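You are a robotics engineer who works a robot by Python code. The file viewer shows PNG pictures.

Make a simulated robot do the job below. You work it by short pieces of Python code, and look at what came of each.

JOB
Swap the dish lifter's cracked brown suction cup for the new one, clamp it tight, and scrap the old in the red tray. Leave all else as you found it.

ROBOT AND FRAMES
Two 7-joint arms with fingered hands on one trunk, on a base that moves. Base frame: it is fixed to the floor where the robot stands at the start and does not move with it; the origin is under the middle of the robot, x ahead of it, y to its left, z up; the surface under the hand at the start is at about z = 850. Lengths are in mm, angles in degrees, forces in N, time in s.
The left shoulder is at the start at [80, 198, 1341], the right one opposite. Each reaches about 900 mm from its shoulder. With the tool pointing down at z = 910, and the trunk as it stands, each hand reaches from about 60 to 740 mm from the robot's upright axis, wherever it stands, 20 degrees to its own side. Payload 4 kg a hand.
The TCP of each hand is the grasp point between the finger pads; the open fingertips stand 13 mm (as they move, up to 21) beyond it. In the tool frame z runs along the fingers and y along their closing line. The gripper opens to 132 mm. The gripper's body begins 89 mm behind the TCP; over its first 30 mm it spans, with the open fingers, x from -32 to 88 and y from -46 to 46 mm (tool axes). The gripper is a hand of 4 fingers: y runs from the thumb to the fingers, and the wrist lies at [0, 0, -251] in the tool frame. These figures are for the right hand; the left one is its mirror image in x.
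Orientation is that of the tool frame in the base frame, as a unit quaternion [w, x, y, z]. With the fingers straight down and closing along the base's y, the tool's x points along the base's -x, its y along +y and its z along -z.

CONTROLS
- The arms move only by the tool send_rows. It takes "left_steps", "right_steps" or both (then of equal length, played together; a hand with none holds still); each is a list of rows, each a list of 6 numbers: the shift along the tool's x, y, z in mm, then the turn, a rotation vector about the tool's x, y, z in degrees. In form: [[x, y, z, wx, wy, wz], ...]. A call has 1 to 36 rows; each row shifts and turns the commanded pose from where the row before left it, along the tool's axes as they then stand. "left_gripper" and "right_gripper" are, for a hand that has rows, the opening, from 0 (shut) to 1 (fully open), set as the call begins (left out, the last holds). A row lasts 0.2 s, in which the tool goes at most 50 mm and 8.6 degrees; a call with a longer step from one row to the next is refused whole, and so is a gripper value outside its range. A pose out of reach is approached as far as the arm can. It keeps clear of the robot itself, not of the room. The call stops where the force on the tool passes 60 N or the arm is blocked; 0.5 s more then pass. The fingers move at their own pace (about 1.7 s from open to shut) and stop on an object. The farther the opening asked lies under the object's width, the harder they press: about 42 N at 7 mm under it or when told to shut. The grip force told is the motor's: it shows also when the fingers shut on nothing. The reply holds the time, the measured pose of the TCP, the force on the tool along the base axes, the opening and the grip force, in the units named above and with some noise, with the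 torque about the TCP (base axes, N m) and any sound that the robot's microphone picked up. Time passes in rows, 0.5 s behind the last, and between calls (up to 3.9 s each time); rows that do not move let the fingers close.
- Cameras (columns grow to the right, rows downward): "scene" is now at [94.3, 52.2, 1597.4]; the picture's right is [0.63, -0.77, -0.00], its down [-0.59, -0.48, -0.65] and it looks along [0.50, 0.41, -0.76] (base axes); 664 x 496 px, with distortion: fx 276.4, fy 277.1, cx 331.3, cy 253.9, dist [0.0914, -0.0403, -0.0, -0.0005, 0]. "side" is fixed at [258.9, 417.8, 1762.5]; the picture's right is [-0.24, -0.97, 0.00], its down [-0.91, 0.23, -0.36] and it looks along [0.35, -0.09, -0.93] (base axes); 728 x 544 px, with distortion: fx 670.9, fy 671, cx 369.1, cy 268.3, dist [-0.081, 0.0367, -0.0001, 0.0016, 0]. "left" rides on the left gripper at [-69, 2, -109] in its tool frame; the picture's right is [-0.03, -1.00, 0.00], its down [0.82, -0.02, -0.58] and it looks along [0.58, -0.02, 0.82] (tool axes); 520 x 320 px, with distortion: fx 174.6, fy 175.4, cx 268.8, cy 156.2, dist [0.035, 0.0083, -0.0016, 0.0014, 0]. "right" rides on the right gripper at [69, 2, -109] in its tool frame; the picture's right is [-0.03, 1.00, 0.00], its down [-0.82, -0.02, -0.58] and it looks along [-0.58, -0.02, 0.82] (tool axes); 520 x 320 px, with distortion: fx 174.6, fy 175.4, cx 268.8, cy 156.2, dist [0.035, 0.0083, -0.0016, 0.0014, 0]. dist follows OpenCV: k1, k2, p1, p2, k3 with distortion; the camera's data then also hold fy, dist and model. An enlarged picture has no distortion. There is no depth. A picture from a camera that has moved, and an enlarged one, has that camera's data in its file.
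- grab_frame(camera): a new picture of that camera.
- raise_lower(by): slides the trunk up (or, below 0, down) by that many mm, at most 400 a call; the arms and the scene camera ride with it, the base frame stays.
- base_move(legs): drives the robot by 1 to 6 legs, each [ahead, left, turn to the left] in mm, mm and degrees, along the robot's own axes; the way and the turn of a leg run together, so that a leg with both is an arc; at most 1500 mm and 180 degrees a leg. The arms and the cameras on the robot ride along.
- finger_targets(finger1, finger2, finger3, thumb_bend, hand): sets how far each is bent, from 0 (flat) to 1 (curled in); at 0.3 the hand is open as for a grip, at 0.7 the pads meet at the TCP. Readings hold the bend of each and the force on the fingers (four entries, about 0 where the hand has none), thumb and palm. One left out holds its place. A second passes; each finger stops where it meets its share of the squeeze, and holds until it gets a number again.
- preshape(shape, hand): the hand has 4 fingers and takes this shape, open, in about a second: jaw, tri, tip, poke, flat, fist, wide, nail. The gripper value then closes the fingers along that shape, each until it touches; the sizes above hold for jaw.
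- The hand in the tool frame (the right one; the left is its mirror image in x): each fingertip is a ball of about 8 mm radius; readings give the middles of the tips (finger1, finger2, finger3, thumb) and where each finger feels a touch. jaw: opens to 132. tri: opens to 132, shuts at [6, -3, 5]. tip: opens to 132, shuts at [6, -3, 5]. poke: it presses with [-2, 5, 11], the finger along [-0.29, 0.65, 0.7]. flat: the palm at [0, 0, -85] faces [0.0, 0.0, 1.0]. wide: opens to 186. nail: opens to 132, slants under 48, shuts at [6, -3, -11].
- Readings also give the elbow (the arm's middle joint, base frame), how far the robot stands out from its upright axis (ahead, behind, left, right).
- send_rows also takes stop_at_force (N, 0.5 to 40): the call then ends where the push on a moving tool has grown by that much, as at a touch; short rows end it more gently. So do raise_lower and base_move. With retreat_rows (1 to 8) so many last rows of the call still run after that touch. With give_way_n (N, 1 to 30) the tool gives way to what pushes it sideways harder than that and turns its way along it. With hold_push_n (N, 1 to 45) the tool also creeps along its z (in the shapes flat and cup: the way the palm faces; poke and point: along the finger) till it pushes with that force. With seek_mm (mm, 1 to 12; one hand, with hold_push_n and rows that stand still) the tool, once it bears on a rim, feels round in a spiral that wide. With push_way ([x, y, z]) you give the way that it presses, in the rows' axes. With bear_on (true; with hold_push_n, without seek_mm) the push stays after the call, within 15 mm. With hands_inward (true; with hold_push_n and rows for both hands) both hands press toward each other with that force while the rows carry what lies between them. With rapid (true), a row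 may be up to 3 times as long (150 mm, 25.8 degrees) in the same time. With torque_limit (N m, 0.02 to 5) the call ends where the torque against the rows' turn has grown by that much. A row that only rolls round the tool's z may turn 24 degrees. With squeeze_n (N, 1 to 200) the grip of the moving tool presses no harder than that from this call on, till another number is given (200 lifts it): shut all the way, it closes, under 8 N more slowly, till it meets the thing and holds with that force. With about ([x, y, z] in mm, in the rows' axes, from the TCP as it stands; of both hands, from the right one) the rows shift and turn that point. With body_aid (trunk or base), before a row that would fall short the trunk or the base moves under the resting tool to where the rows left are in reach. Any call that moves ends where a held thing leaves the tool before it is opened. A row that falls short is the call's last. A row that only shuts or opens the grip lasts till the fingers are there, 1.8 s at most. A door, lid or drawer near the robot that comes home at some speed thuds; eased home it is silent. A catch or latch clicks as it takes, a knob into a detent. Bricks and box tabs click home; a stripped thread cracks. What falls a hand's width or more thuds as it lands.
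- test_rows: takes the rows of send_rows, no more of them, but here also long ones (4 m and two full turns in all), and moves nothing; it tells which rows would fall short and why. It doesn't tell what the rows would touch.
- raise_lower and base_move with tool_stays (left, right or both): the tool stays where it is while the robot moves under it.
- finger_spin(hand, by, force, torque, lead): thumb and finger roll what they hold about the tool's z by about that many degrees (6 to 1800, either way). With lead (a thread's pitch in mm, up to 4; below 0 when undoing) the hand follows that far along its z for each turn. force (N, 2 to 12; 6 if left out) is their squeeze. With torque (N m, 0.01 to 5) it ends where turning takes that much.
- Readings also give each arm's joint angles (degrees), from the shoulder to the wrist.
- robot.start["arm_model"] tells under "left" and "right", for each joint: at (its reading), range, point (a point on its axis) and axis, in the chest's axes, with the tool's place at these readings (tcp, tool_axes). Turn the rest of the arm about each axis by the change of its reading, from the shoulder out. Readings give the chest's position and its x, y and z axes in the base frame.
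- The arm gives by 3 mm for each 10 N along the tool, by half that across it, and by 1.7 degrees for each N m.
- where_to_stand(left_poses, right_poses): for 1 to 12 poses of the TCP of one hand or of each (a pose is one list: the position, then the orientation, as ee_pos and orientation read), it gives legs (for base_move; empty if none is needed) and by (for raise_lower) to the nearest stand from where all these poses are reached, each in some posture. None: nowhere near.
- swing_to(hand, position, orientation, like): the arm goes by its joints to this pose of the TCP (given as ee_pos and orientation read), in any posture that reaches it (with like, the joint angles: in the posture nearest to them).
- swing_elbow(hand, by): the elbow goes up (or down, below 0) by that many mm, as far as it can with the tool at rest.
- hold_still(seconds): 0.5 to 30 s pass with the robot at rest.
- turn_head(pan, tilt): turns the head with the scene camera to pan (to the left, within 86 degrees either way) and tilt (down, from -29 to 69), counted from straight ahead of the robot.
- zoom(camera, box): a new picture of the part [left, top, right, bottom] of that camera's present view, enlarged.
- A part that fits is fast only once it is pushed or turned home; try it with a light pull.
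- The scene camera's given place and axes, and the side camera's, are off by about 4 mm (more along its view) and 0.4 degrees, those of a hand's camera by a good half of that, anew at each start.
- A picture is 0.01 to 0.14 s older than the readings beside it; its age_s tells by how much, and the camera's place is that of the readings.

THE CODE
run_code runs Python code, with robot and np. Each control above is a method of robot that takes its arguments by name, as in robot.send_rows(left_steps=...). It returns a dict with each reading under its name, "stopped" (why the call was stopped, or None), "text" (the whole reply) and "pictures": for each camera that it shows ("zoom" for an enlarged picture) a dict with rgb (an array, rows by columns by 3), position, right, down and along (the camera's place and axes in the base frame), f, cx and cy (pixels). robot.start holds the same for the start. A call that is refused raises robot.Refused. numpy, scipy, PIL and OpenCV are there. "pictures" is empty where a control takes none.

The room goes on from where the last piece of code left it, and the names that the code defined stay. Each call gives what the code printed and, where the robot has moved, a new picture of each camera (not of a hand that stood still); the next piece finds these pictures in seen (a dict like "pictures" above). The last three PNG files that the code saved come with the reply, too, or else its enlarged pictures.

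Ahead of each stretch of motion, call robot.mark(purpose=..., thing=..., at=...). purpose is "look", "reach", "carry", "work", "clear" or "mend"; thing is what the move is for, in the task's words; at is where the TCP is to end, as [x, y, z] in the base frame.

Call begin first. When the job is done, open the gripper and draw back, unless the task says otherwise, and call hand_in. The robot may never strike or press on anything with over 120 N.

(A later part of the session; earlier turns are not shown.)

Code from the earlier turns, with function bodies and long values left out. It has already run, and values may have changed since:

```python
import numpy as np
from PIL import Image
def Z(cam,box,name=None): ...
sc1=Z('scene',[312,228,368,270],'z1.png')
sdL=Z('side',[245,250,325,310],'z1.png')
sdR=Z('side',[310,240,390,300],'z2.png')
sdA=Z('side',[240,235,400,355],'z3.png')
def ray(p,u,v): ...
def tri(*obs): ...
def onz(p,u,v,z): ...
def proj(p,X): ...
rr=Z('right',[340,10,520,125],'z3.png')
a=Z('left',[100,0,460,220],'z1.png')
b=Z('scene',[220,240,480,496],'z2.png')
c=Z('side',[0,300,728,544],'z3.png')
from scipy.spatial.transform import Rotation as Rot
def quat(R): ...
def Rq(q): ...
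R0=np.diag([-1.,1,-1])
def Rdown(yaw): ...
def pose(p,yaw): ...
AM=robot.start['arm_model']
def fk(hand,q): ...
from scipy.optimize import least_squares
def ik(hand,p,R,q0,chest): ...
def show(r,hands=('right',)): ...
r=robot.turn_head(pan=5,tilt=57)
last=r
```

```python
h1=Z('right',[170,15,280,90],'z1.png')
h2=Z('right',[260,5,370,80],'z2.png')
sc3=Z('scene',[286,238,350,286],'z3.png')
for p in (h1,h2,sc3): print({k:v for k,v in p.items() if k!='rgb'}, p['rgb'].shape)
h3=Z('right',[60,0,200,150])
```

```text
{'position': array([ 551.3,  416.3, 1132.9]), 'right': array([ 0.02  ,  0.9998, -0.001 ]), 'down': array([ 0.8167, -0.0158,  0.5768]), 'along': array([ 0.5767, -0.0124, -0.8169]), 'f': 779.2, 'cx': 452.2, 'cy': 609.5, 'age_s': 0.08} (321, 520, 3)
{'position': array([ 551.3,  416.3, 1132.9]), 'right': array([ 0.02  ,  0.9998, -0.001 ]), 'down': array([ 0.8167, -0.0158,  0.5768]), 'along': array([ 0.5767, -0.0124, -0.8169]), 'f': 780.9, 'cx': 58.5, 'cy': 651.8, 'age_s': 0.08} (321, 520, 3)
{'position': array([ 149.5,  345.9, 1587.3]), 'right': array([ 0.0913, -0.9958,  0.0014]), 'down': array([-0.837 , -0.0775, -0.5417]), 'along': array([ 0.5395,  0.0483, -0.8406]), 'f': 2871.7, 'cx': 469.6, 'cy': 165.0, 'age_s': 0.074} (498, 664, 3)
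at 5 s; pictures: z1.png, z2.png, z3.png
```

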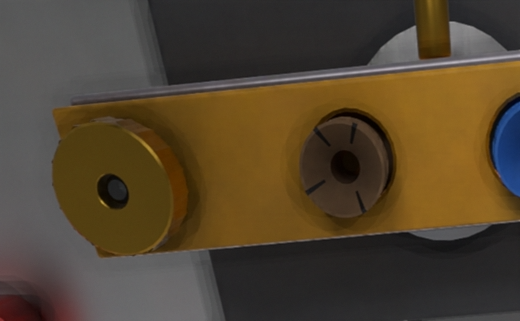

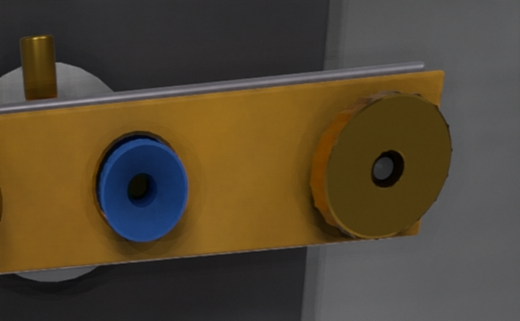

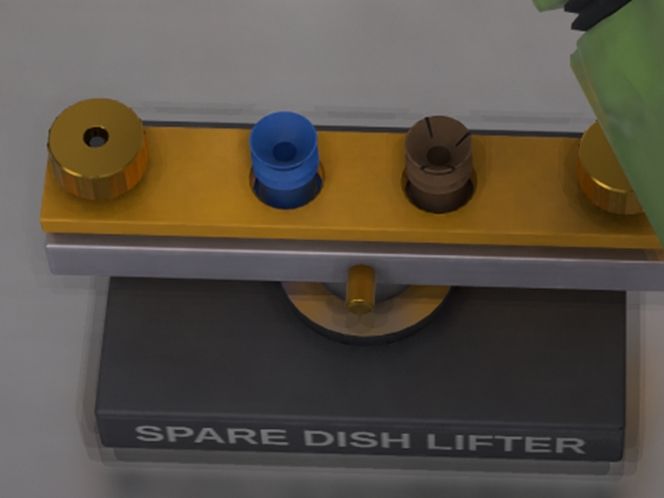

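```python
obs={'nutR':[(h1,113,191),(sdR,543,208),(sc1,529,327)],
'nutL':[(h2,388,168),(sdL,172,398),(sc1,94,97),(sc3,96,137)],
'brown':[(h1,345,167),(sdR,206,304),(sc1,369,240),(sc3,439,144)],
'blue':[(h2,144,190),(sdL,516,293),(sc1,242,173),(sc3,284,139)],
'barNR':[(h1,53,109),(sdR,676,319),(sc1,543,440)],
'barNL':[(h2,444,71),(sdA,81,352),(sc1,19,154),(sc3,41,219)],
'barFR':[(h1,101,257),(sdR,610,131),(sc1,604,365)]}
for k,o in obs.items():
    print(k,tri(*o),[tri(o[0],x) for x in o[1:]])
for z in (935,940,945,950):
    A=onz(h1,113,191,z);B=onz(h2,388,168,z);print(z,A,B,np.linalg.norm(A-B),onz(h1,345,167,z),onz(h2,144,190,z))
Image.fromarray(h3['rgb']).save('z1.png')
```

```text
nutR (array([571.4, 340.9, 942.5]), [2.1, 3.3, 1.5]) [(array([574.4, 337.1, 928.9]), [0.5, 0.5]), (array([572.9, 342.3, 942.5]), [0.3, 0.3])]
nutL (array([562.3, 483.3, 944. ]), [1.8, 2.3, 0.9, 0.3]) [(array([563.1, 483.8, 939.7]), [1.9, 1.9]), (array([564. , 484.5, 942.8]), [0.4, 0.4]), (array([564.1, 484.4, 941. ]), [0.4, 0.4])]
brown (array([568. , 391.6, 944.2]), [2.0, 3.0, 1.1, 0.1]) [(array([571.3, 390.1, 928.1]), [1.1, 1.1]), (array([569.6, 392.9, 943.5]), [0.1, 0.1]), (array([569.9, 392.3, 941.2]), [0.5, 0.5])]
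blue (array([565.2, 432.7, 945.2]), [1.8, 2.5, 0.7, 0.3]) [(array([567.2, 432.9, 935.7]), [1.6, 1.6]), (array([566.7, 433.9, 944.2]), [0.3, 0.3]), (array([567.1, 433.6, 942.4]), [0.2, 0.2])]
barNR (array([557. , 324.1, 922.5]), [1.9, 3.1, 1.6]) [(array([558.8, 320.5, 911.2]), [0.4, 0.4]), (array([558.4, 325.4, 922.7]), [0.4, 0.4])]
barNL (array([546.2, 498. , 924.6]), [1.7, 2.6, 0.6, 0.5]) [(array([546.6, 498.8, 920.1]), [1.9, 1.9]), (array([547.7, 499.5, 923.1]), [0.2, 0.2]), (array([547.7, 498.8, 923.3]), [0.4, 0.4])]
barFR (array([588.1, 326.3, 922.9]), [2.1, 3.1, 1.4]) [(array([591.8, 322.2, 909.3]), [0.8, 0.8]), (array([589.5, 327.7, 922.7]), [0.5, 0.5])]
935 [574.  339.1 935. ] [564.6 486.9 935. ] 148.0986157936663 [570.3 391.9 935. ] [567.7 434.5 935. ]
940 [573.5 341.1 940. ] [564.3 485.1 940. ] 144.2935896012016 [569.9 392.5 940. ] [567.3 434.  940. ]
945 [572.9 343.  945. ] [564.  483.4 945. ] 140.6818040828308 [569.4 393.2 945. ] [566.9 433.6 945. ]
950 [572.3 345.  950. ] [563.6 481.6 950. ] 136.87676939495614 [568.9 393.8 950. ] [566.4 433.1 950. ]
at 5 s; pictures: z1.png
```

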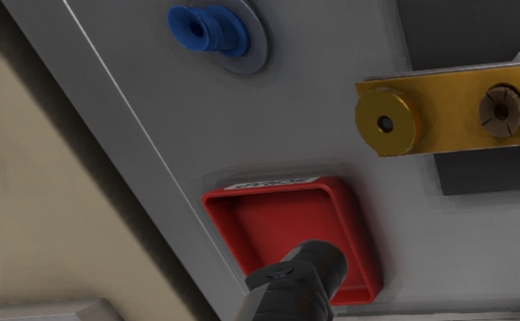

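```python
from scipy.spatial.transform import Slerp
from scipy.interpolate import PchipInterpolator
def cur(hand,r=None):
    r=r or last
    return np.array(r[hand+'_ee_pos'],float),Rq(r[hand+'_orientation'])
def rows_from(p,R,poses):
    rows=[]
    for p2,R2 in poses:
        rows.append([float(x) for x in np.r_[R.T@(p2-p),np.degrees(Rot.from_matrix(R.T@R2).as_rotvec())]]);p,R=p2,R2
    return rows
def path(p,R,wps,step=35,astep=7.5,n=None,ease=True):
    P=[np.array(p,float)]+[np.array(w[0],float) for w in wps];Rs=[R]+[w[1] for w in wps]
    s=[0]
    for i in range(1,len(P)):
        s.append(s[-1]+max(np.linalg.norm(P[i]-P[i-1])/step,np.degrees(Rot.from_matrix(Rs[i-1].T@Rs[i]).magnitude())/astep,1e-3))
    s=np.array(s);f=PchipInterpolator(s,np.array(P));sl=Slerp(s,Rot.from_matrix(np.array(Rs)))
    N=n or max(1,int(np.ceil(s[-1]+(1.5 if ease else 0))))
    while True:
        w=np.ones(N)
        if ease and N>=4: w[0]=w[-1]=0.45; w[1]=w[-2]=0.85
        t=np.clip(np.cumsum(w)/w.sum()*s[-1],0,s[-1])
        rows=rows_from(P[0],R,[(f(x),sl(x).as_matrix()) for x in t])
        A=np.array(rows)
        if np.linalg.norm(A[:,:3],axis=1).max()<49 and np.linalg.norm(A[:,3:],axis=1).max()<8.5: return rows
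        N+=1
def go(hand,wps,grip=None,step=35,astep=7.5,n=None,ease=True,pad=0,test=False,start=None,**kw):
    global last
    p,R=start if start is not None else cur(hand)
    rows=path(p,R,wps,step,astep,n,ease)+[[0.]*6]*pad
    args={hand+'_steps':rows}
    if test:
        print(len(rows),robot.test_rows(**args)['text']);return
    if grip is not None: args[hand+'_gripper']=grip
    r=robot.send_rows(**args,**kw);last=r
    return r
YAW=93.65
RR=Rdown(YAW)
nutR=np.array([573.,341.5,940.5]);nutL=np.array([564.,485.,940.5])
PIN=np.array([6.,-3,5])
def tcp_for(pt,R,off=PIN): return np.array(pt,float)-R@off
tgt=tcp_for(nutR+[0,0,28],RR);print(tgt)
go('right',[(tgt,RR)],test=True)
robot.mark(purpose='reach',thing="dish lifter's right thumb nut",at=list(tgt))
r=robot.preshape(shape='tip',hand='right');last=r;show(r)
r=go('right',[(tgt,RR)],grip=46/132);print(r['text'])
```

```text
[569.62411671 347.29684501 973.5       ]
14 every row is in reach
right fingertips at the last pose, as now bent (base frame): [[495.0, 323.0, 970.0], [493.0, 359.0, 970.0], [641.0, 369.0, 970.0], [643.0, 333.0, 970.0]]
t 5.5 stopped None
  right ee_pos [621.7, 414.2, 1023.7]
  right orientation [-0.001, -0.003, 1.0, 0.0]
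  right force [0.5, -0.8, 0.1]
  right wrist_torque [-0.02, -0.02, 0.03]
  right gripper_width 131.8
  right finger_force 0.1
  right finger forces [0.0, 0.0, 0.0, 0.1, 0.1, 0.1]
  right fingertips [[18.1, 73.8, 5.2], [-17.8, 74.0, 5.0], [-17.6, -73.4, 5.1], [17.9, -74.4, 5.3]]
  right joint angles [-28.7, 38.6, 27.7, 49.7, 112.4, 156.6, 51.2]
time_s: 9.3
left_ee_pos: [372.5, 826.7, 987.5]
left_orientation: [-0.001, -0.003, 1.0, -0.002]
left_force: [0.1, -0.5, -0.3]
left_wrist_torque: [0.03, -0.01, 0.01]
left_gripper_width: 132.2
left_finger_force: 0.1
left_shape: jaw
left_bend: [0.3, 0.3, 0.3, 0.3]
left_finger forces: [0.0, 0.1, 0.0, 0.0, 0.1, 0.0]
left_fingertips: [[-18.0, 73.5, 5.2], [18.2, 74.2, 5.1], [17.4, -73.5, 4.9], [-18.4, -73.9, 5.1]]
left_joint angles: [49.5, -23.1, 81.0, 60.2, 105.8, 163.9, 146.3]
left_elbow: [187.7, 609.2, 1129.9]
right_ee_pos: [567.5, 346.6, 974.0]
right_orientation: [-0.001, 0.728, -0.686, 0.0]
right_force: [-0.4, -0.5, -0.8]
right_wrist_torque: [0.0, 0.02, -0.01]
right_gripper_width: 45.3
right_finger_force: 0.1
right_shape: tip
right_bend: [0.56, 0.56, 0.56, 0.56]
right_finger forces: [0.1, 0.0, 0.0, 0.0, 0.1, 0.1]
right_fingertips: [[17.4, 30.3, 4.9], [-17.9, 31.1, 4.8], [-18.0, -30.6, 4.9], [18.3, -31.3, 5.5]]
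right_joint angles: [-24.8, 7.1, 60.4, 45.2, 120.5, 147.3, -38.0]
right_elbow: [298.2, 218.9, 1142.1]
right joints allow a turn about the tool's z of: [220.0, -150.0]
trunk travel left (down, up): [-750.0, 90.0]
robot x, y, heading: [45.1, 335.7, 0.1]
stands out: [592.0, 275.0, 572.0, 286.0]
chest position: [48.9, 338.8, 1340.4]
chest axes: [[1.0, 0.0046, -0.0019], [-0.0046, 1.0, -0.0012], [0.0019, 0.0012, 1.0]]
head pan, tilt: [5.0, 57.1]
at 9 s; pictures: scene, right, side
```

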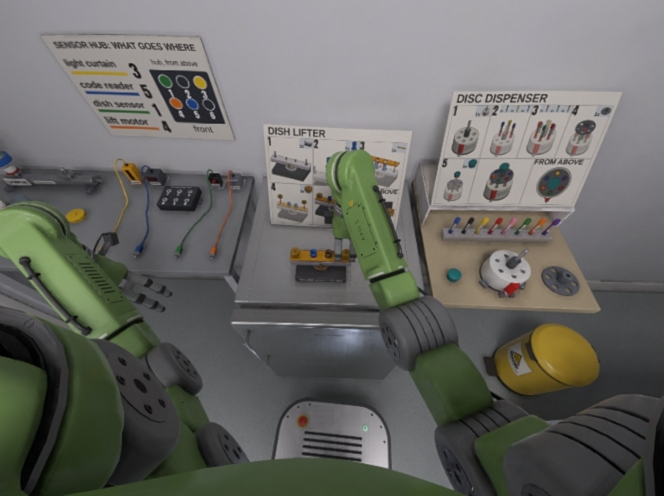

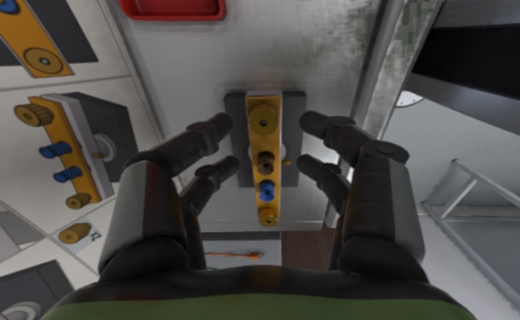

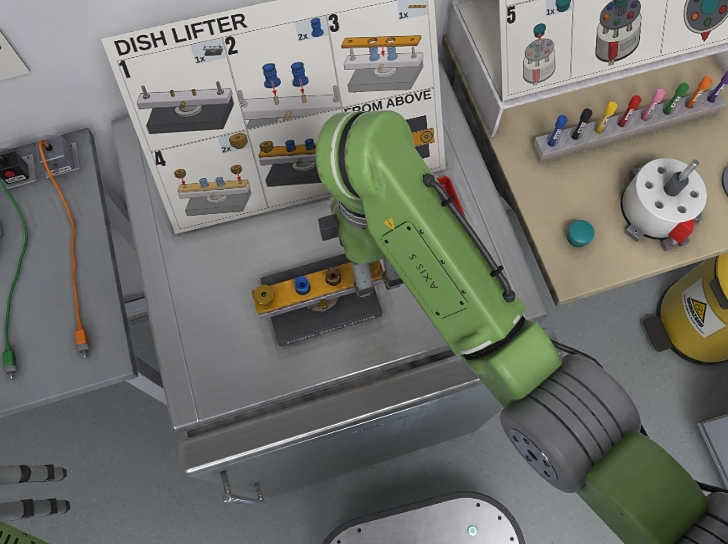

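```python
h4=Z('right',[215,85,315,150],'z1.png')
h5=Z('right',[205,140,325,235],'z2.png')
h6=Z('right',[100,60,420,260],'z3.png')
for p in (h4,h5): print({k:v for k,v in p.items() if k!='rgb'}, p['rgb'].shape)
pose4=cur('right')
```

```text
{'position': array([ 569.8,  278. , 1083. ]), 'right': array([-9.994e-01, -3.550e-02,  2.000e-04]), 'down': array([-0.0287,  0.8139,  0.5803]), 'along': array([-0.0207,  0.58  , -0.8144]), 'f': 872.8, 'cx': 279.2, 'cy': 351.5, 'age_s': 0.094} (321, 520, 3)
{'position': array([ 569.8,  278. , 1083. ]), 'right': array([-9.994e-01, -3.550e-02,  2.000e-04]), 'down': array([-0.0287,  0.8139,  0.5803]), 'along': array([-0.0207,  0.58  , -0.8144]), 'f': 595.4, 'cx': 273.1, 'cy': 54.7, 'age_s': 0.094} (321, 520, 3)
at 9 s; pictures: z1.png, z2.png, z3.png
```

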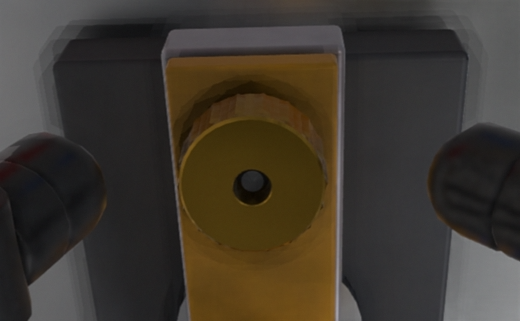

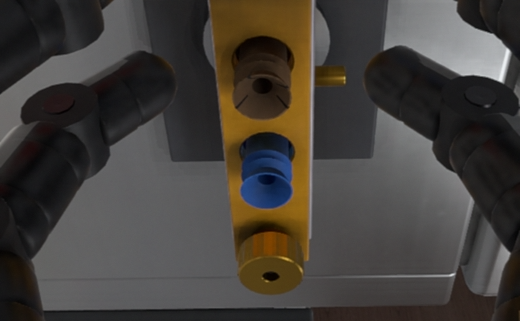

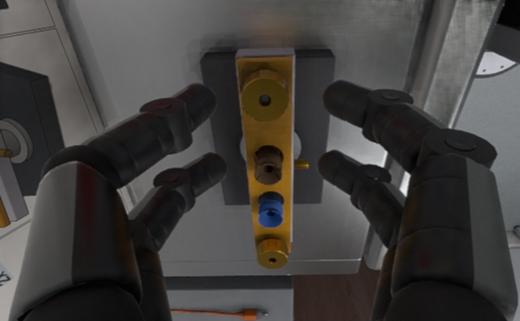

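```python
a=Z('scene',[310,215,380,280],'z1.png')
b=Z('side',[310,200,420,310],'z2.png')
c=Z('scene',[80,230,190,320],'z3.png')
```

```text
at 9 s; pictures: z1.png, z2.png, z3.png
```

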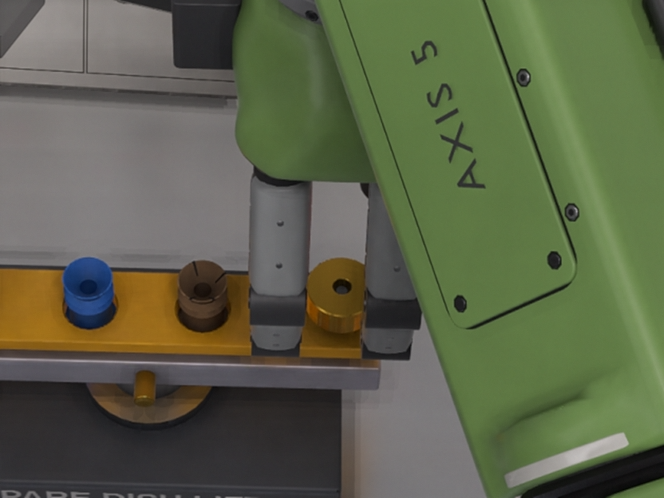

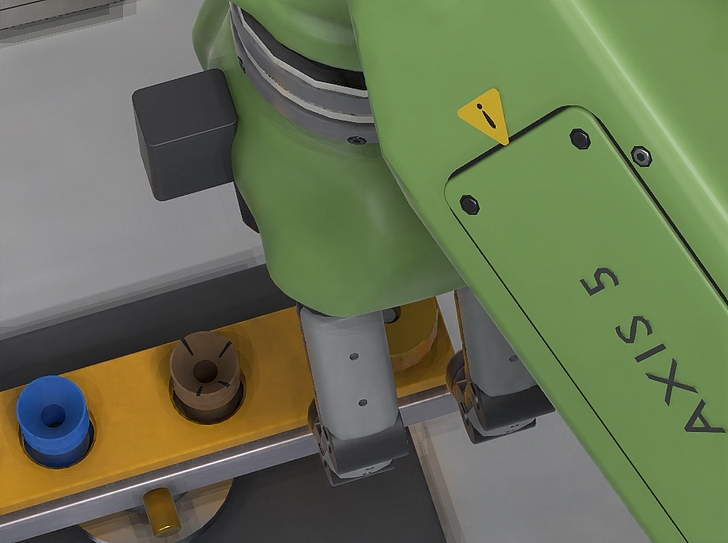

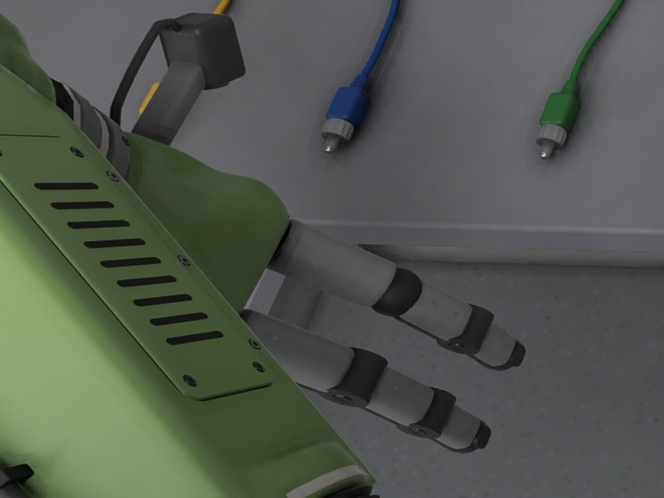

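```python
def tool_ray(p,u,v,pose):
    o,d=ray(p,u,v);P,R=pose;return R.T@(o-P),R.T@d
def onx(p,u,v,pose,x):
    o,d=tool_ray(p,u,v,pose);return (o+d*(x-o[0])/d[0]).round(1)
def ontz(p,u,v,pose,z):
    o,d=tool_ray(p,u,v,pose);return (o+d*(z-o[2])/d[2]).round(1)
print('distal joints',onx(h5,60,104,pose4,-9),onx(h5,478,95,pose4,-9),onx(h6,165,105,pose4,27),onx(h6,388,96,pose4,27))
print('mid joints',onx(h6,472,147,pose4,28))
for t in ([17.4,30.3,4.9],[-17.9,31.1,4.8],[-18.0,-30.6,4.9],[18.3,-31.3,5.5]):
    X=pose4[0]+pose4[1]@np.array(t);print(t,proj(h4,X).round(),proj(h5,X).round())
for z in (936,940,944):
    print(z,'nutR',onz(h4,252,187,z),onz(h1,113,191,z),'brown',onz(h5,262,98,z),onz(h1,345,167,z),'blue',onz(h5,267,190,z),onz(h2,144,190,z),'nutL',onz(h5,271,277,z),onz(h2,388,168,z))
import cv2
def circ(p,C,r,n=60,ax=None):
    t=np.linspace(0,2*np.pi,n);return np.array([proj(p,np.array(C)+r*np.array([np.cos(a),np.sin(a),0])) for a in t])
def overlay(p,curves,name,scale=2,pts=()):
    im=cv2.resize(np.ascontiguousarray(p['rgb']),None,fx=scale,fy=scale,interpolation=cv2.INTER_CUBIC)
    im=np.clip((im/255.)**0.7*255,0,255).astype(np.uint8)
    for cu in curves: cv2.polylines(im,[((np.array(cu)+.5)*scale*16-8).astype(np.int32)],False,(0,255,0),1,cv2.LINE_AA,4)
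    for q in pts: cv2.drawMarker(im,tuple(int(round(x)) for x in (np.array(q)+.5)*scale-.5),(255,0,0),cv2.MARKER_CROSS,10,1)
    Image.fromarray(im).save(name)
def ball(p,X,r=8):
    c=proj(p,X);d=(np.array(X)-p['position'])@p['along'];t=np.linspace(0,2*np.pi,40)
    return np.c_[c[0]+r*p['f']/d*np.cos(t),c[1]+r*p['f']/d*np.sin(t)]
C=onz(h4,252,187,940)
tips=[pose4[0]+pose4[1]@np.array(t) for t in last['right_fingertips']]
overlay(h4,[circ(h4,C,13),circ(h4,C-[0,0,12],13)]+[ball(h4,X) for X in tips],'z1.png')
overlay(h5,[ball(h5,X) for X in tips],'z2.png')
```

```text
distal joints [ -9.  -43.6 -15.9] [ -9.   41.4 -15.6] [ 27.  -36.1 -20.7] [ 27.   40.1 -17.6]
mid joints [ 28.   49.7 -50.8]
[17.4, 30.3, 4.9] [492. 173.] [418. -67.]
[-17.9, 31.1, 4.8] [471. 375.] [404.  71.]
[-18.0, -30.6, 4.9] [ 95. 383.] [147.  76.]
[18.3, -31.3, 5.5] [ 53. 175.] [119. -66.]
936 nutR [572.3 346.1 936. ] [573.9 339.5 936. ] brown [569.  399.8 936. ] [570.3 392.  936. ] blue [566.1 442.8 936. ] [567.6 434.4 936. ] nutL [562.9 495.4 936. ] [564.6 486.6 936. ]
940 nutR [572.3 344.2 940. ] [573.5 341.1 940. ] brown [569.  396.5 940. ] [569.9 392.5 940. ] blue [566.2 438.3 940. ] [567.3 434.  940. ] nutL [563.1 489.5 940. ] [564.3 485.1 940. ]
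944 nutR [572.2 342.4 944. ] [573.  342.6 944. ] brown [569.1 393.2 944. ] [569.5 393.  944. ] blue [566.3 433.9 944. ] [566.9 433.7 944. ] nutL [563.3 483.6 944. ] [564.  483.7 944. ]
at 9 s; pictures: z1.png, z2.png
```

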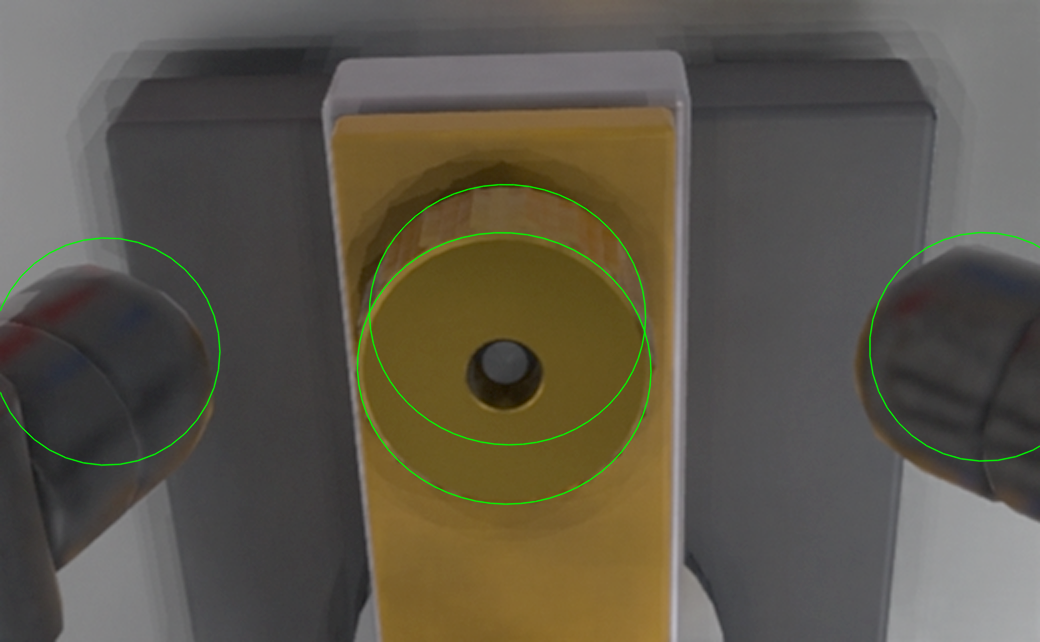

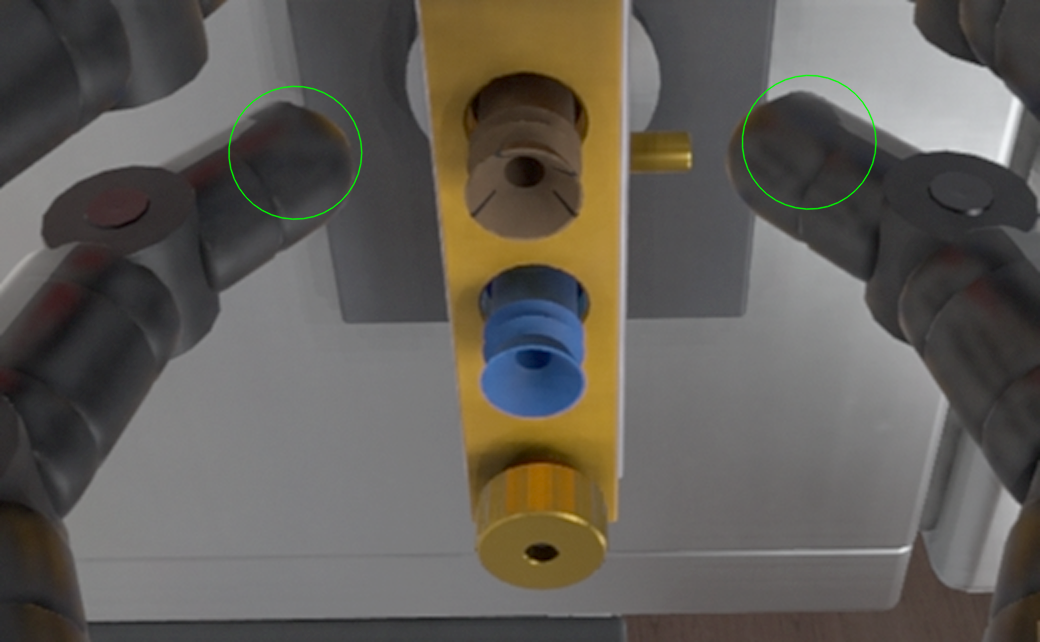

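```python
nutR=np.array([572.0,342.6,942.]);nutL=np.array([562.8,485.3,942.])
tgt=np.r_[nutR[:2],941.3]
robot.mark(purpose='reach',thing="dish lifter's right thumb nut",at=list(tgt))
r=go('right',[(np.r_[nutR[:2],962],RR),(tgt,RR)],grip=20/132,step=9,pad=2);show(r)
g1=Z('right',[205,85,325,175],'z1.png');pg1=cur('right')
tips=[pg1[0]+pg1[1]@np.array(t) for t in last['right_fingertips']]
overlay(g1,[circ(g1,nutR,13)]+[ball(g1,X) for X in tips],'z1.png')
```

```text
t 11.0 stopped None
  right ee_pos [572.4, 341.7, 941.2]
  right orientation [0.0, 0.73, -0.683, -0.001]
  right force [-0.3, 0.2, -0.3]
  right wrist_torque [0.0, 0.04, -0.02]
  right gripper_width 20.3
  right finger_force 0.0
  right finger forces [0.1, 0.1, 0.1, 0.0, 0.0, 0.0]
  right fingertips [[18.3, 17.6, 4.8], [-18.6, 17.1, 5.0], [-17.5, -16.4, 5.1], [17.6, -18.5, 4.8]]
  right joint angles [-24.1, 8.1, 53.5, 48.0, 125.2, 141.2, -34.4]
at 11 s; pictures: scene, right, side, z1.png
```

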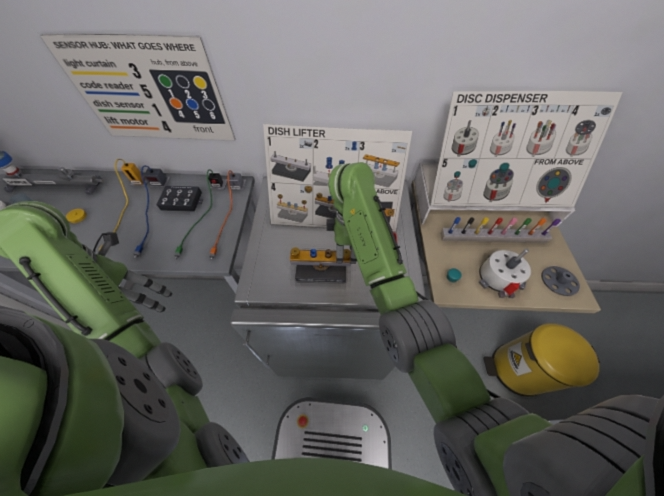

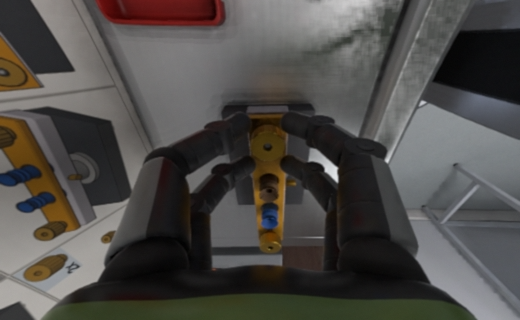

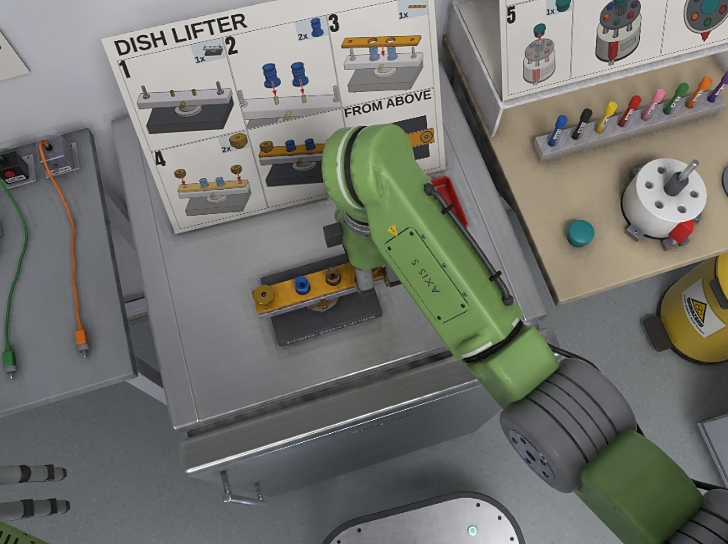

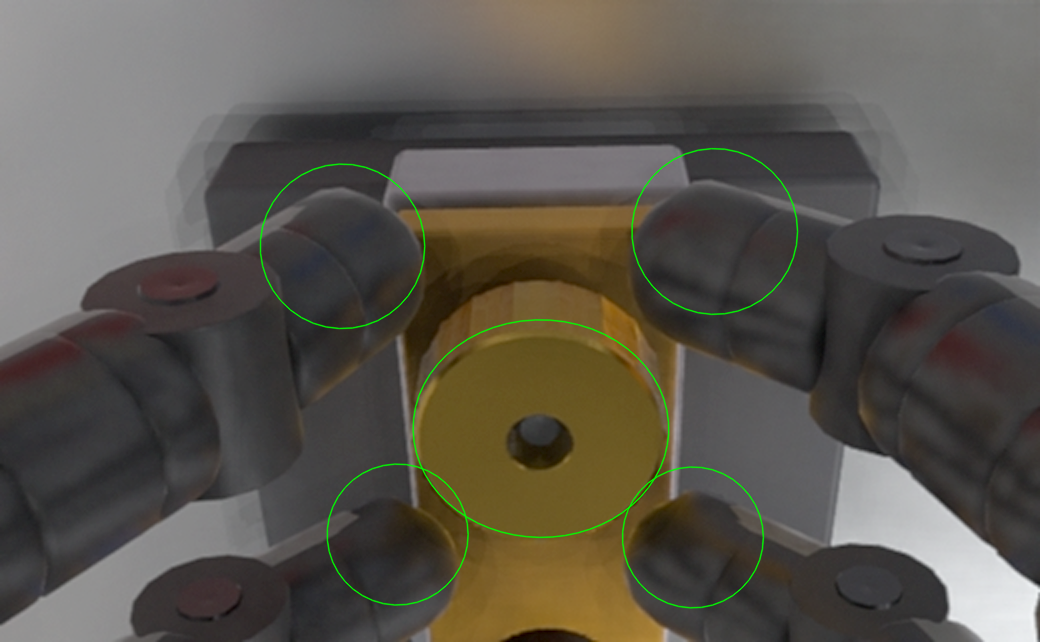

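```python
Z6=[0.]*6
def send(hand,rows,grip=None,**kw):
    global last
    a={hand+'_steps':[[float(x) for x in r] for r in rows]}
    if grip is not None:a[hand+'_gripper']=grip
    last=robot.send_rows(**a,**kw);return last
robot.mark(purpose='work',thing="undo the right thumb nut",at=list(tgt))
r=send('right',[Z6]*3,grip=0,squeeze_n=20);print(r['text'])
g2=Z('right',[225,105,310,180],'z1.png');pg2=cur('right')
```

```text
time_s: 12.5
left_ee_pos: [372.5, 826.4, 987.6]
left_orientation: [-0.001, -0.003, 1.0, -0.002]
left_force: [-0.2, 0.7, 0.4]
left_mean force: [0.22, 0.07, -0.03]
left_wrist_torque: [0.05, 0.01, 0.03]
left_gripper_width: 132.2
left_finger_force: 0.1
left_shape: jaw
left_bend: [0.3, 0.3, 0.3, 0.3]
left_finger forces: [0.0, 0.0, 0.0, 0.1, 0.1, 0.0]
left_fingertips: [[-18.0, 73.5, 5.2], [18.2, 74.2, 5.1], [17.4, -73.5, 4.9], [-18.4, -73.9, 5.1]]
left_joint angles: [49.5, -23.1, 81.0, 60.1, 105.8, 163.9, 146.3]
left_elbow: [187.7, 606.4, 1128.3]
right_ee_pos: [573.4, 342.6, 940.6]
right_orientation: [0.0, 0.73, -0.683, -0.001]
right_force: [-0.5, -1.3, -0.5]
right_mean force: [-0.18, -0.57, 0.03]
right_wrist_torque: [-0.03, -0.01, 0.01]
right_gripper_width: 0.0
right_finger_force: 13.8
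right_shape: tip
right_bend: [0.72, 0.72, 0.72, 0.7]
right_finger forces: [0.0, 0.0, 0.1, 0.1, 0.0, 0.0]
right_fingertips: [[17.6, 3.6, 5.2], [-17.9, 3.7, 4.3], [-17.7, -3.4, 4.6], [19.0, -3.5, 4.4]]
right_joint angles: [-24.1, 8.1, 53.5, 47.9, 125.2, 141.2, -34.4]
right_elbow: [300.1, 217.1, 1126.5]
right joints allow a turn about the tool's z of: [220.0, -150.0]
trunk travel left (down, up): [-750.0, 90.0]
robot x, y, heading: [45.1, 335.6, 0.1]
stands out: [586.0, 275.0, 572.0, 286.0]
chest position: [47.7, 337.8, 1340.1]
chest axes: [[1.0, 0.0046, -0.0019], [-0.0046, 1.0, -0.0009], [0.0019, 0.0009, 1.0]]
head pan, tilt: [5.0, 57.1]
at 13 s; pictures: scene, right, side, z1.png
```

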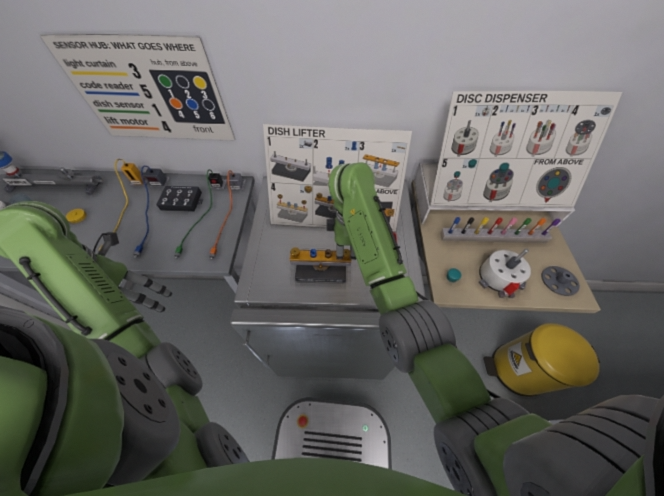

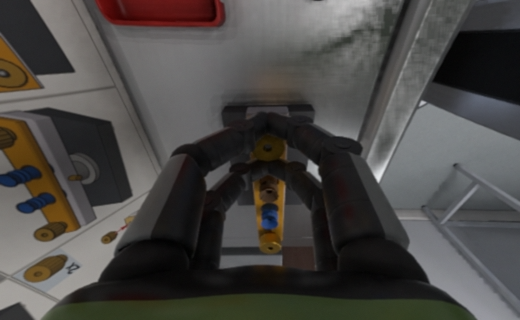

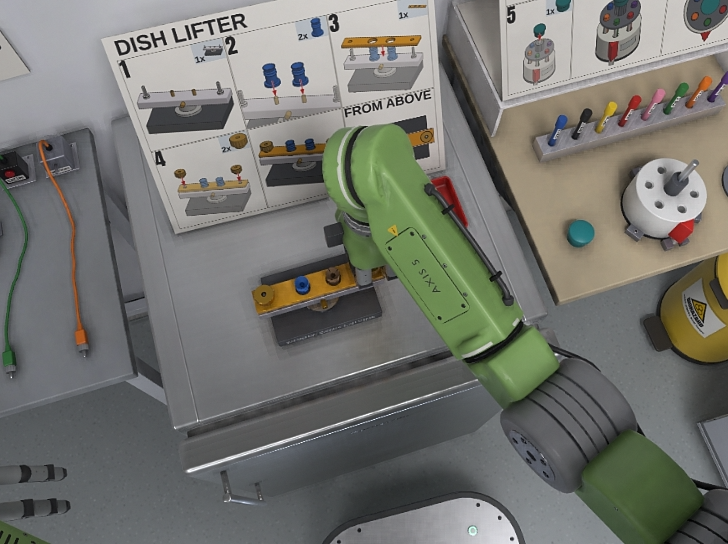

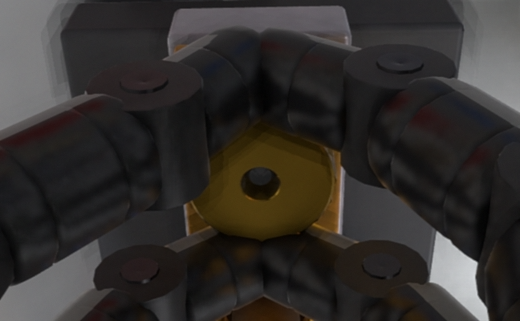

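```python
for i in range(3):
    f=robot.grab_frame(camera='right');p=f['pictures']['right'];print(p['position'],p['along'],p['right'],f.get('right_ee_pos'))
print(f.keys())
print({k:v for k,v in p.items() if k!='rgb'})
print({k:v for k,v in robot.start['pictures']['right'].items() if k!='rgb'})
print(g1['position'],g2['position'],g1['f'],g2['f'])
g2b=Z('right',[245,125,290,165]);overlay(g2b,[circ(g2b,nutR,12.7),circ(g2b,nutR,3.3)],'z1.png')
```

```text
[ 574.3  274.1 1050.8] [-0.0259  0.5768 -0.8165] [-0.9991 -0.0434  0.001 ] None
[ 574.3  274.1 1050.8] [-0.0259  0.5768 -0.8165] [-0.9991 -0.0434  0.001 ] None
[ 574.3  274.1 1050.8] [-0.0259  0.5768 -0.8165] [-0.9991 -0.0434  0.001 ] None
dict_keys(['stopped', 'text', 'taken', 'pictures'])
{'position': array([ 574.3,  274.1, 1050.8]), 'right': array([-0.9991, -0.0434,  0.001 ]), 'down': array([-0.0348,  0.8158,  0.5773]), 'along': array([-0.0259,  0.5768, -0.8165]), 'f': 174.6, 'cx': 268.8, 'cy': 156.2, 'fy': 175.4, 'dist': array([ 0.035 ,  0.0083, -0.0016,  0.0014,  0.    ]), 'model': 'radial', 'age_s': 0.074}
{'position': array([ 505.8,   76.2, 1131.8]), 'right': array([ 2.570e-02,  9.997e-01, -9.000e-04]), 'down': array([ 0.8163, -0.0204,  0.5774]), 'along': array([ 0.5772, -0.0156, -0.8165]), 'f': 174.6, 'cx': 268.8, 'cy': 156.2, 'fy': 175.4, 'dist': array([ 0.035 ,  0.0083, -0.0016,  0.0014,  0.    ]), 'model': 'radial', 'age_s': 0.076}
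[ 574.3  274.6 1051. ] [ 574.3  274.1 1050.8] 629.5 752.6
at 13 s; pictures: z1.png
```

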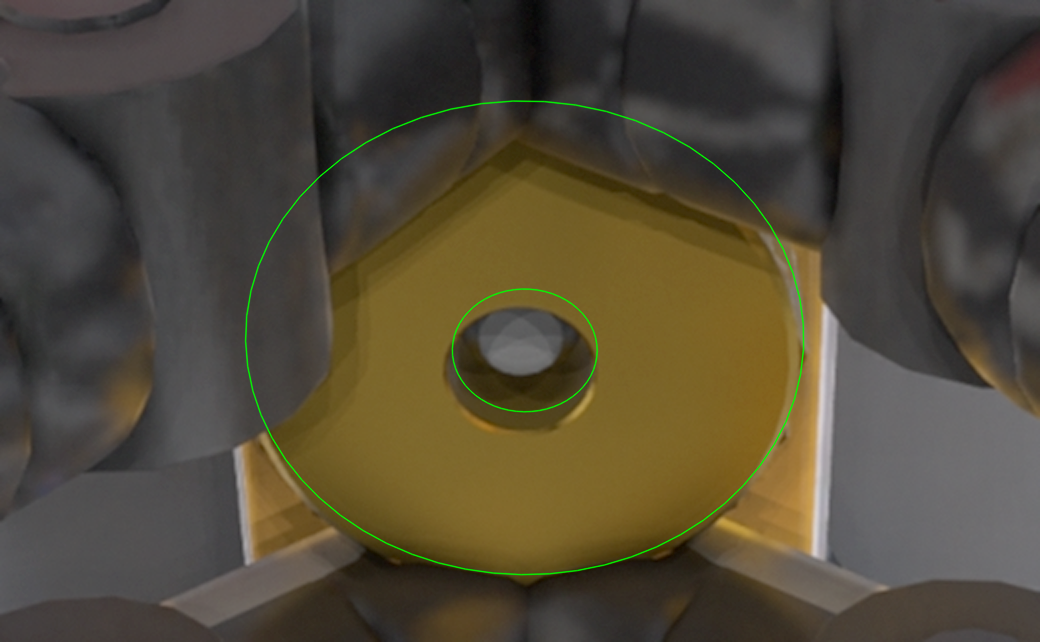

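```python
CAMT={'right':np.array([69.,2,-109]),'left':np.array([-69.,2,-109])}
def camR(p): return np.array([p['right'],p['down'],p['along']]).T
# nominal camera axes in the tool frame
Rs=[Rq(robot.start['right_orientation']).T@camR(robot.start['pictures']['right']),pose4[1].T@camR(h4),pg1[1].T@camR(g1),pg2[1].T@camR(g2)]
RC={'right':Rot.from_matrix(np.array(Rs)).mean().as_matrix()}
print(RC['right'].round(4))
def tool_of(p,hand='right'):
    R=camR(p)@RC[hand].T;R=Rot.from_matrix(R).as_matrix();return p['position']-R@CAMT[hand],R
for p,m in ((robot.start['pictures']['right'],robot.start['right_ee_pos']),(h1,[621.4,414.6,1023.1]),(h4,pose4[0]),(g1,pg1[0]),(g2,pg2[0])):
    P,R=tool_of(p);print(P.round(1),m,(R.T@(np.array(m)-P)).round(1))
def corr(p,d):
    C=camR(p);C2=C@Rot.from_rotvec(np.radians(d[3:])).as_matrix();q=dict(p)
    q['position']=p['position']+C@d[:3];q['right'],q['down'],q['along']=C2.T;return q
OBS=[('nutR',h1,113,191),('nutL',h2,388,168),('brown',h1,345,167),('blue',h2,144,190),
('nutR',h4,252,187),('brown',h5,262,97),('blue',h5,266.5,190),('nutL',h5,270.5,276),('nutR',g1,269.5,220.5),('nutR',g2b,260.2,184.3),
('new',rr,186,118),('new',h3,188,28)]
PLANE=[(g2b,258,70),(g2b,263.5,291)]
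def bundle(OBS,X0,verbose=True,sig=0.25):
    names=sorted(set(o[0] for o in OBS))
    def res(v):
        d=v[:6];X={n:v[6+3*i:9+3*i] for i,n in enumerate(names)};out=[]
        for n,p,u,w in OBS:
            q=corr(p,d);dep=(X[n]-q['position'])@q['along']
            out+=list((proj(q,X[n])-[u,w])*dep/p['f']/sig)
        for p,u,w in PLANE:
            o,dd=tool_ray(corr(p,d),u,w,tool_of(p));x=o+dd*(0-o[2])/dd[2];out.append(x[1]/0.3)
        out+=list(d[:3]/1.5)+list(d[3:]/0.2)
        return np.array(out)
    s=least_squares(res,np.r_[np.zeros(6),np.concatenate([X0[n] for n in names])])
    cov=np.linalg.inv(s.jac.T@s.jac);sd=np.sqrt(np.diag(cov))
    X={n:s.x[6+3*i:9+3*i] for i,n in enumerate(names)}
    if verbose:
        print('d',s.x[:6].round(2),sd[:6].round(2),'rms',np.sqrt(np.mean(s.fun**2)).round(2))
        for i,n in enumerate(names):print(n,X[n].round(1),sd[6+3*i:9+3*i].round(1))
    return s.x[:6],X
X0={'nutR':nutR,'nutL':nutL,'brown':np.array([569,393,942.]),'blue':np.array([566,434,942.]),'new':np.array([533,230,887.])}
DC,X=bundle(OBS,X0)
```

```text
[[-0.024  -0.8166 -0.5767]
 [ 0.9997 -0.0196 -0.0139]
 [ 0.     -0.5769  0.8168]]
[ 574.9   74.  1022.8] [576.5, 74.9, 1023.8] [-1.6  0.9 -1. ]
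[ 620.3  414.5 1023.9] [621.4, 414.6, 1023.1] [-1.1  0.1  0.8]
[567.7 347.5 974.3] [567.5 346.6 974. ] [0.8 0.2 0.3]
[571.5 343.7 942.1] [572.4 341.7 941.2] [ 2.  -0.7  0.9]
[571.5 343.1 941.8] [573.4 342.6 940.6] [ 0.7 -1.8  1.2]
d [ 0.39 -0.89 -0.48  0.06  0.02  0.03] [0.4  0.99 1.3  0.18 0.15 0.1 ] rms 0.34
blue [566.  434.4 942.2] [0.3 0.5 1.6]
brown [568.5 393.3 941.7] [0.3 0.3 1.6]
new [533.7 230.3 881.5] [0.4 0.8 1.5]
nutL [563.  485.2 941.3] [0.3 0.7 1.8]
nutR [571.8 342.3 941.7] [0.2 0.2 1.6]
at 13 s; pictures: none, as the robot has not moved
```

```python
def cur(hand,r=None):
    p=robot.grab_frame(camera=hand)['pictures'][hand]
    return tool_of(p,hand)
nutR=X['nutR'].copy();nutL=X['nutL'].copy()
PB=np.array([-18.,0,5]);PA=np.array([18.,0,5])
tgt=tcp_for(nutR-[0,0,6],RR,PB);print(tgt)
robot.mark(purpose='mend',thing="dish lifter's right thumb nut",at=list(tgt))
p,R=cur('right')
rows=[Z6]*3+path(p,R,[(tgt,RR)],step=8)+[Z6]
r=send('right',rows,grip=38/132);show(r)
g3=Z('right',[215,110,325,200]);print(tool_of(g3)[0])
tips=[tool_of(g3)[0]+tool_of(g3)[1]@np.array(t) for t in last['right_fingertips']]
q=corr(g3,DC);overlay(q,[circ(q,nutR,12.7)]+[ball(q,T) for T in tips],'z1.png')
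```

```text
[572.96518677 324.37580701 940.73644805]
t 14.9 stopped None
  right ee_pos [573.4, 324.5, 940.4]
  right orientation [0.0, 0.731, -0.683, -0.001]
  right force [-1.2, 0.2, -0.1]
  right wrist_torque [-0.03, 0.0, 0.01]
  right gripper_width 38.8
  right finger_force 0.0
  right finger forces [0.0, 0.0, 0.0, 0.0, 0.0, 0.0]
  right fingertips [[17.8, 26.6, 5.1], [-18.0, 26.8, 4.8], [-17.7, -26.9, 5.4], [18.7, -26.2, 5.4]]
  right joint angles [-22.1, 6.2, 54.9, 48.7, 125.1, 141.5, -36.6]
[573.99237691 325.01025461 940.55384074]
at 15 s; pictures: scene, right, side, z1.png
```

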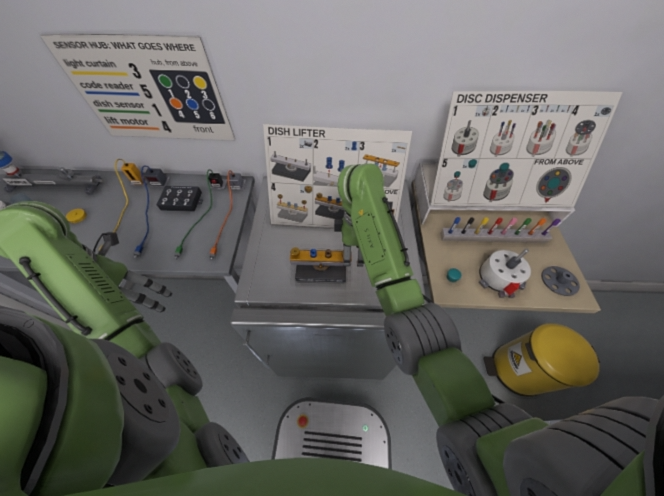

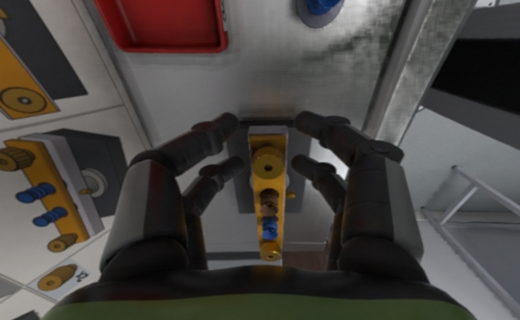

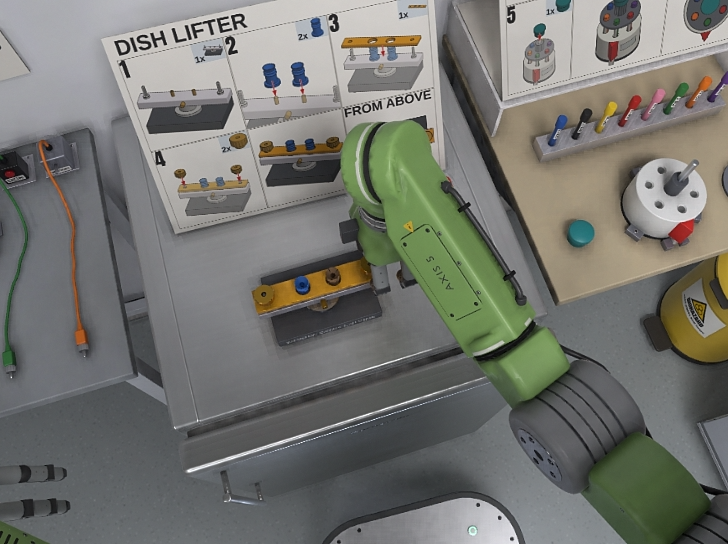

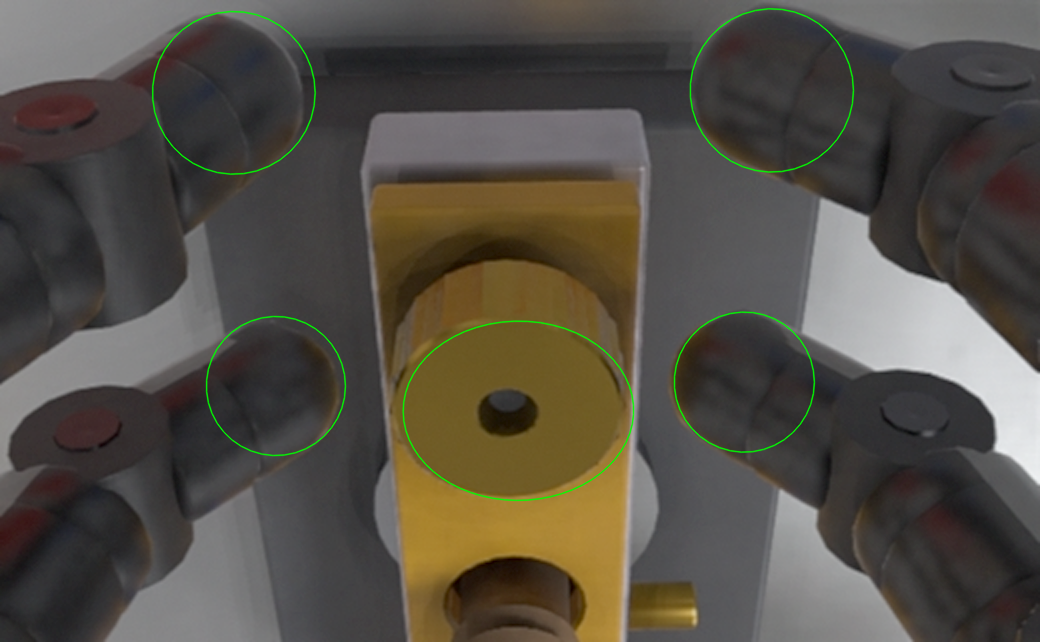

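```python
robot.mark(purpose='work',thing="undo the right thumb nut",at=list(tgt))
r=send('right',[Z6]*3,grip=14/132,squeeze_n=20)
print('\n'.join(l for l in r['text'].split('\n') if not l.startswith('left')))
g4=Z('right',[215,110,325,200],'z1.png');print(tool_of(g4)[0])
```

```text
time_s: 20.5
right_ee_pos: [574.5, 324.1, 940.0]
right_orientation: [0.003, 0.729, -0.685, 0.0]
right_force: [-0.7, 1.1, -0.8]
right_mean force: [-1.22, 0.11, -2.05]
right_wrist_torque: [-0.06, 0.02, 0.04]
right_gripper_width: 19.1
right_finger_force: 19.9
right_shape: tip
right_bend: [0.74, 0.65, 0.65, 0.66]
right_finger forces: [0.1, 17.4, 16.3, 0.1, 0.0, 0.1]
right_fingertips: [[17.9, 3.5, -1.2], [-17.1, 16.9, 4.6], [-18.3, -17.1, 4.1], [19.3, -8.0, 1.1]]
right_touch: [-, [-18.5, 13.2, 4.7], [-18.2, -12.8, 3.9], -]
right_joint angles: [-22.2, 6.3, 54.7, 48.5, 124.9, 141.5, -36.2]
right_elbow: [294.2, 211.6, 1122.8]
right joints allow a turn about the tool's z of: [220.0, -150.0]
trunk travel left (down, up): [-750.0, 90.0]
robot x, y, heading: [45.1, 335.7, 0.1]
stands out: [588.0, 275.0, 572.0, 285.0]
chest position: [47.7, 338.2, 1340.1]
chest axes: [[1.0, 0.0047, -0.0019], [-0.0047, 1.0, -0.0012], [0.0018, 0.0012, 1.0]]
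head pan, tilt: [5.0, 57.1]
[573.81005976 324.66226533 939.53652036]
at 21 s; pictures: scene, right, side, z1.png
```

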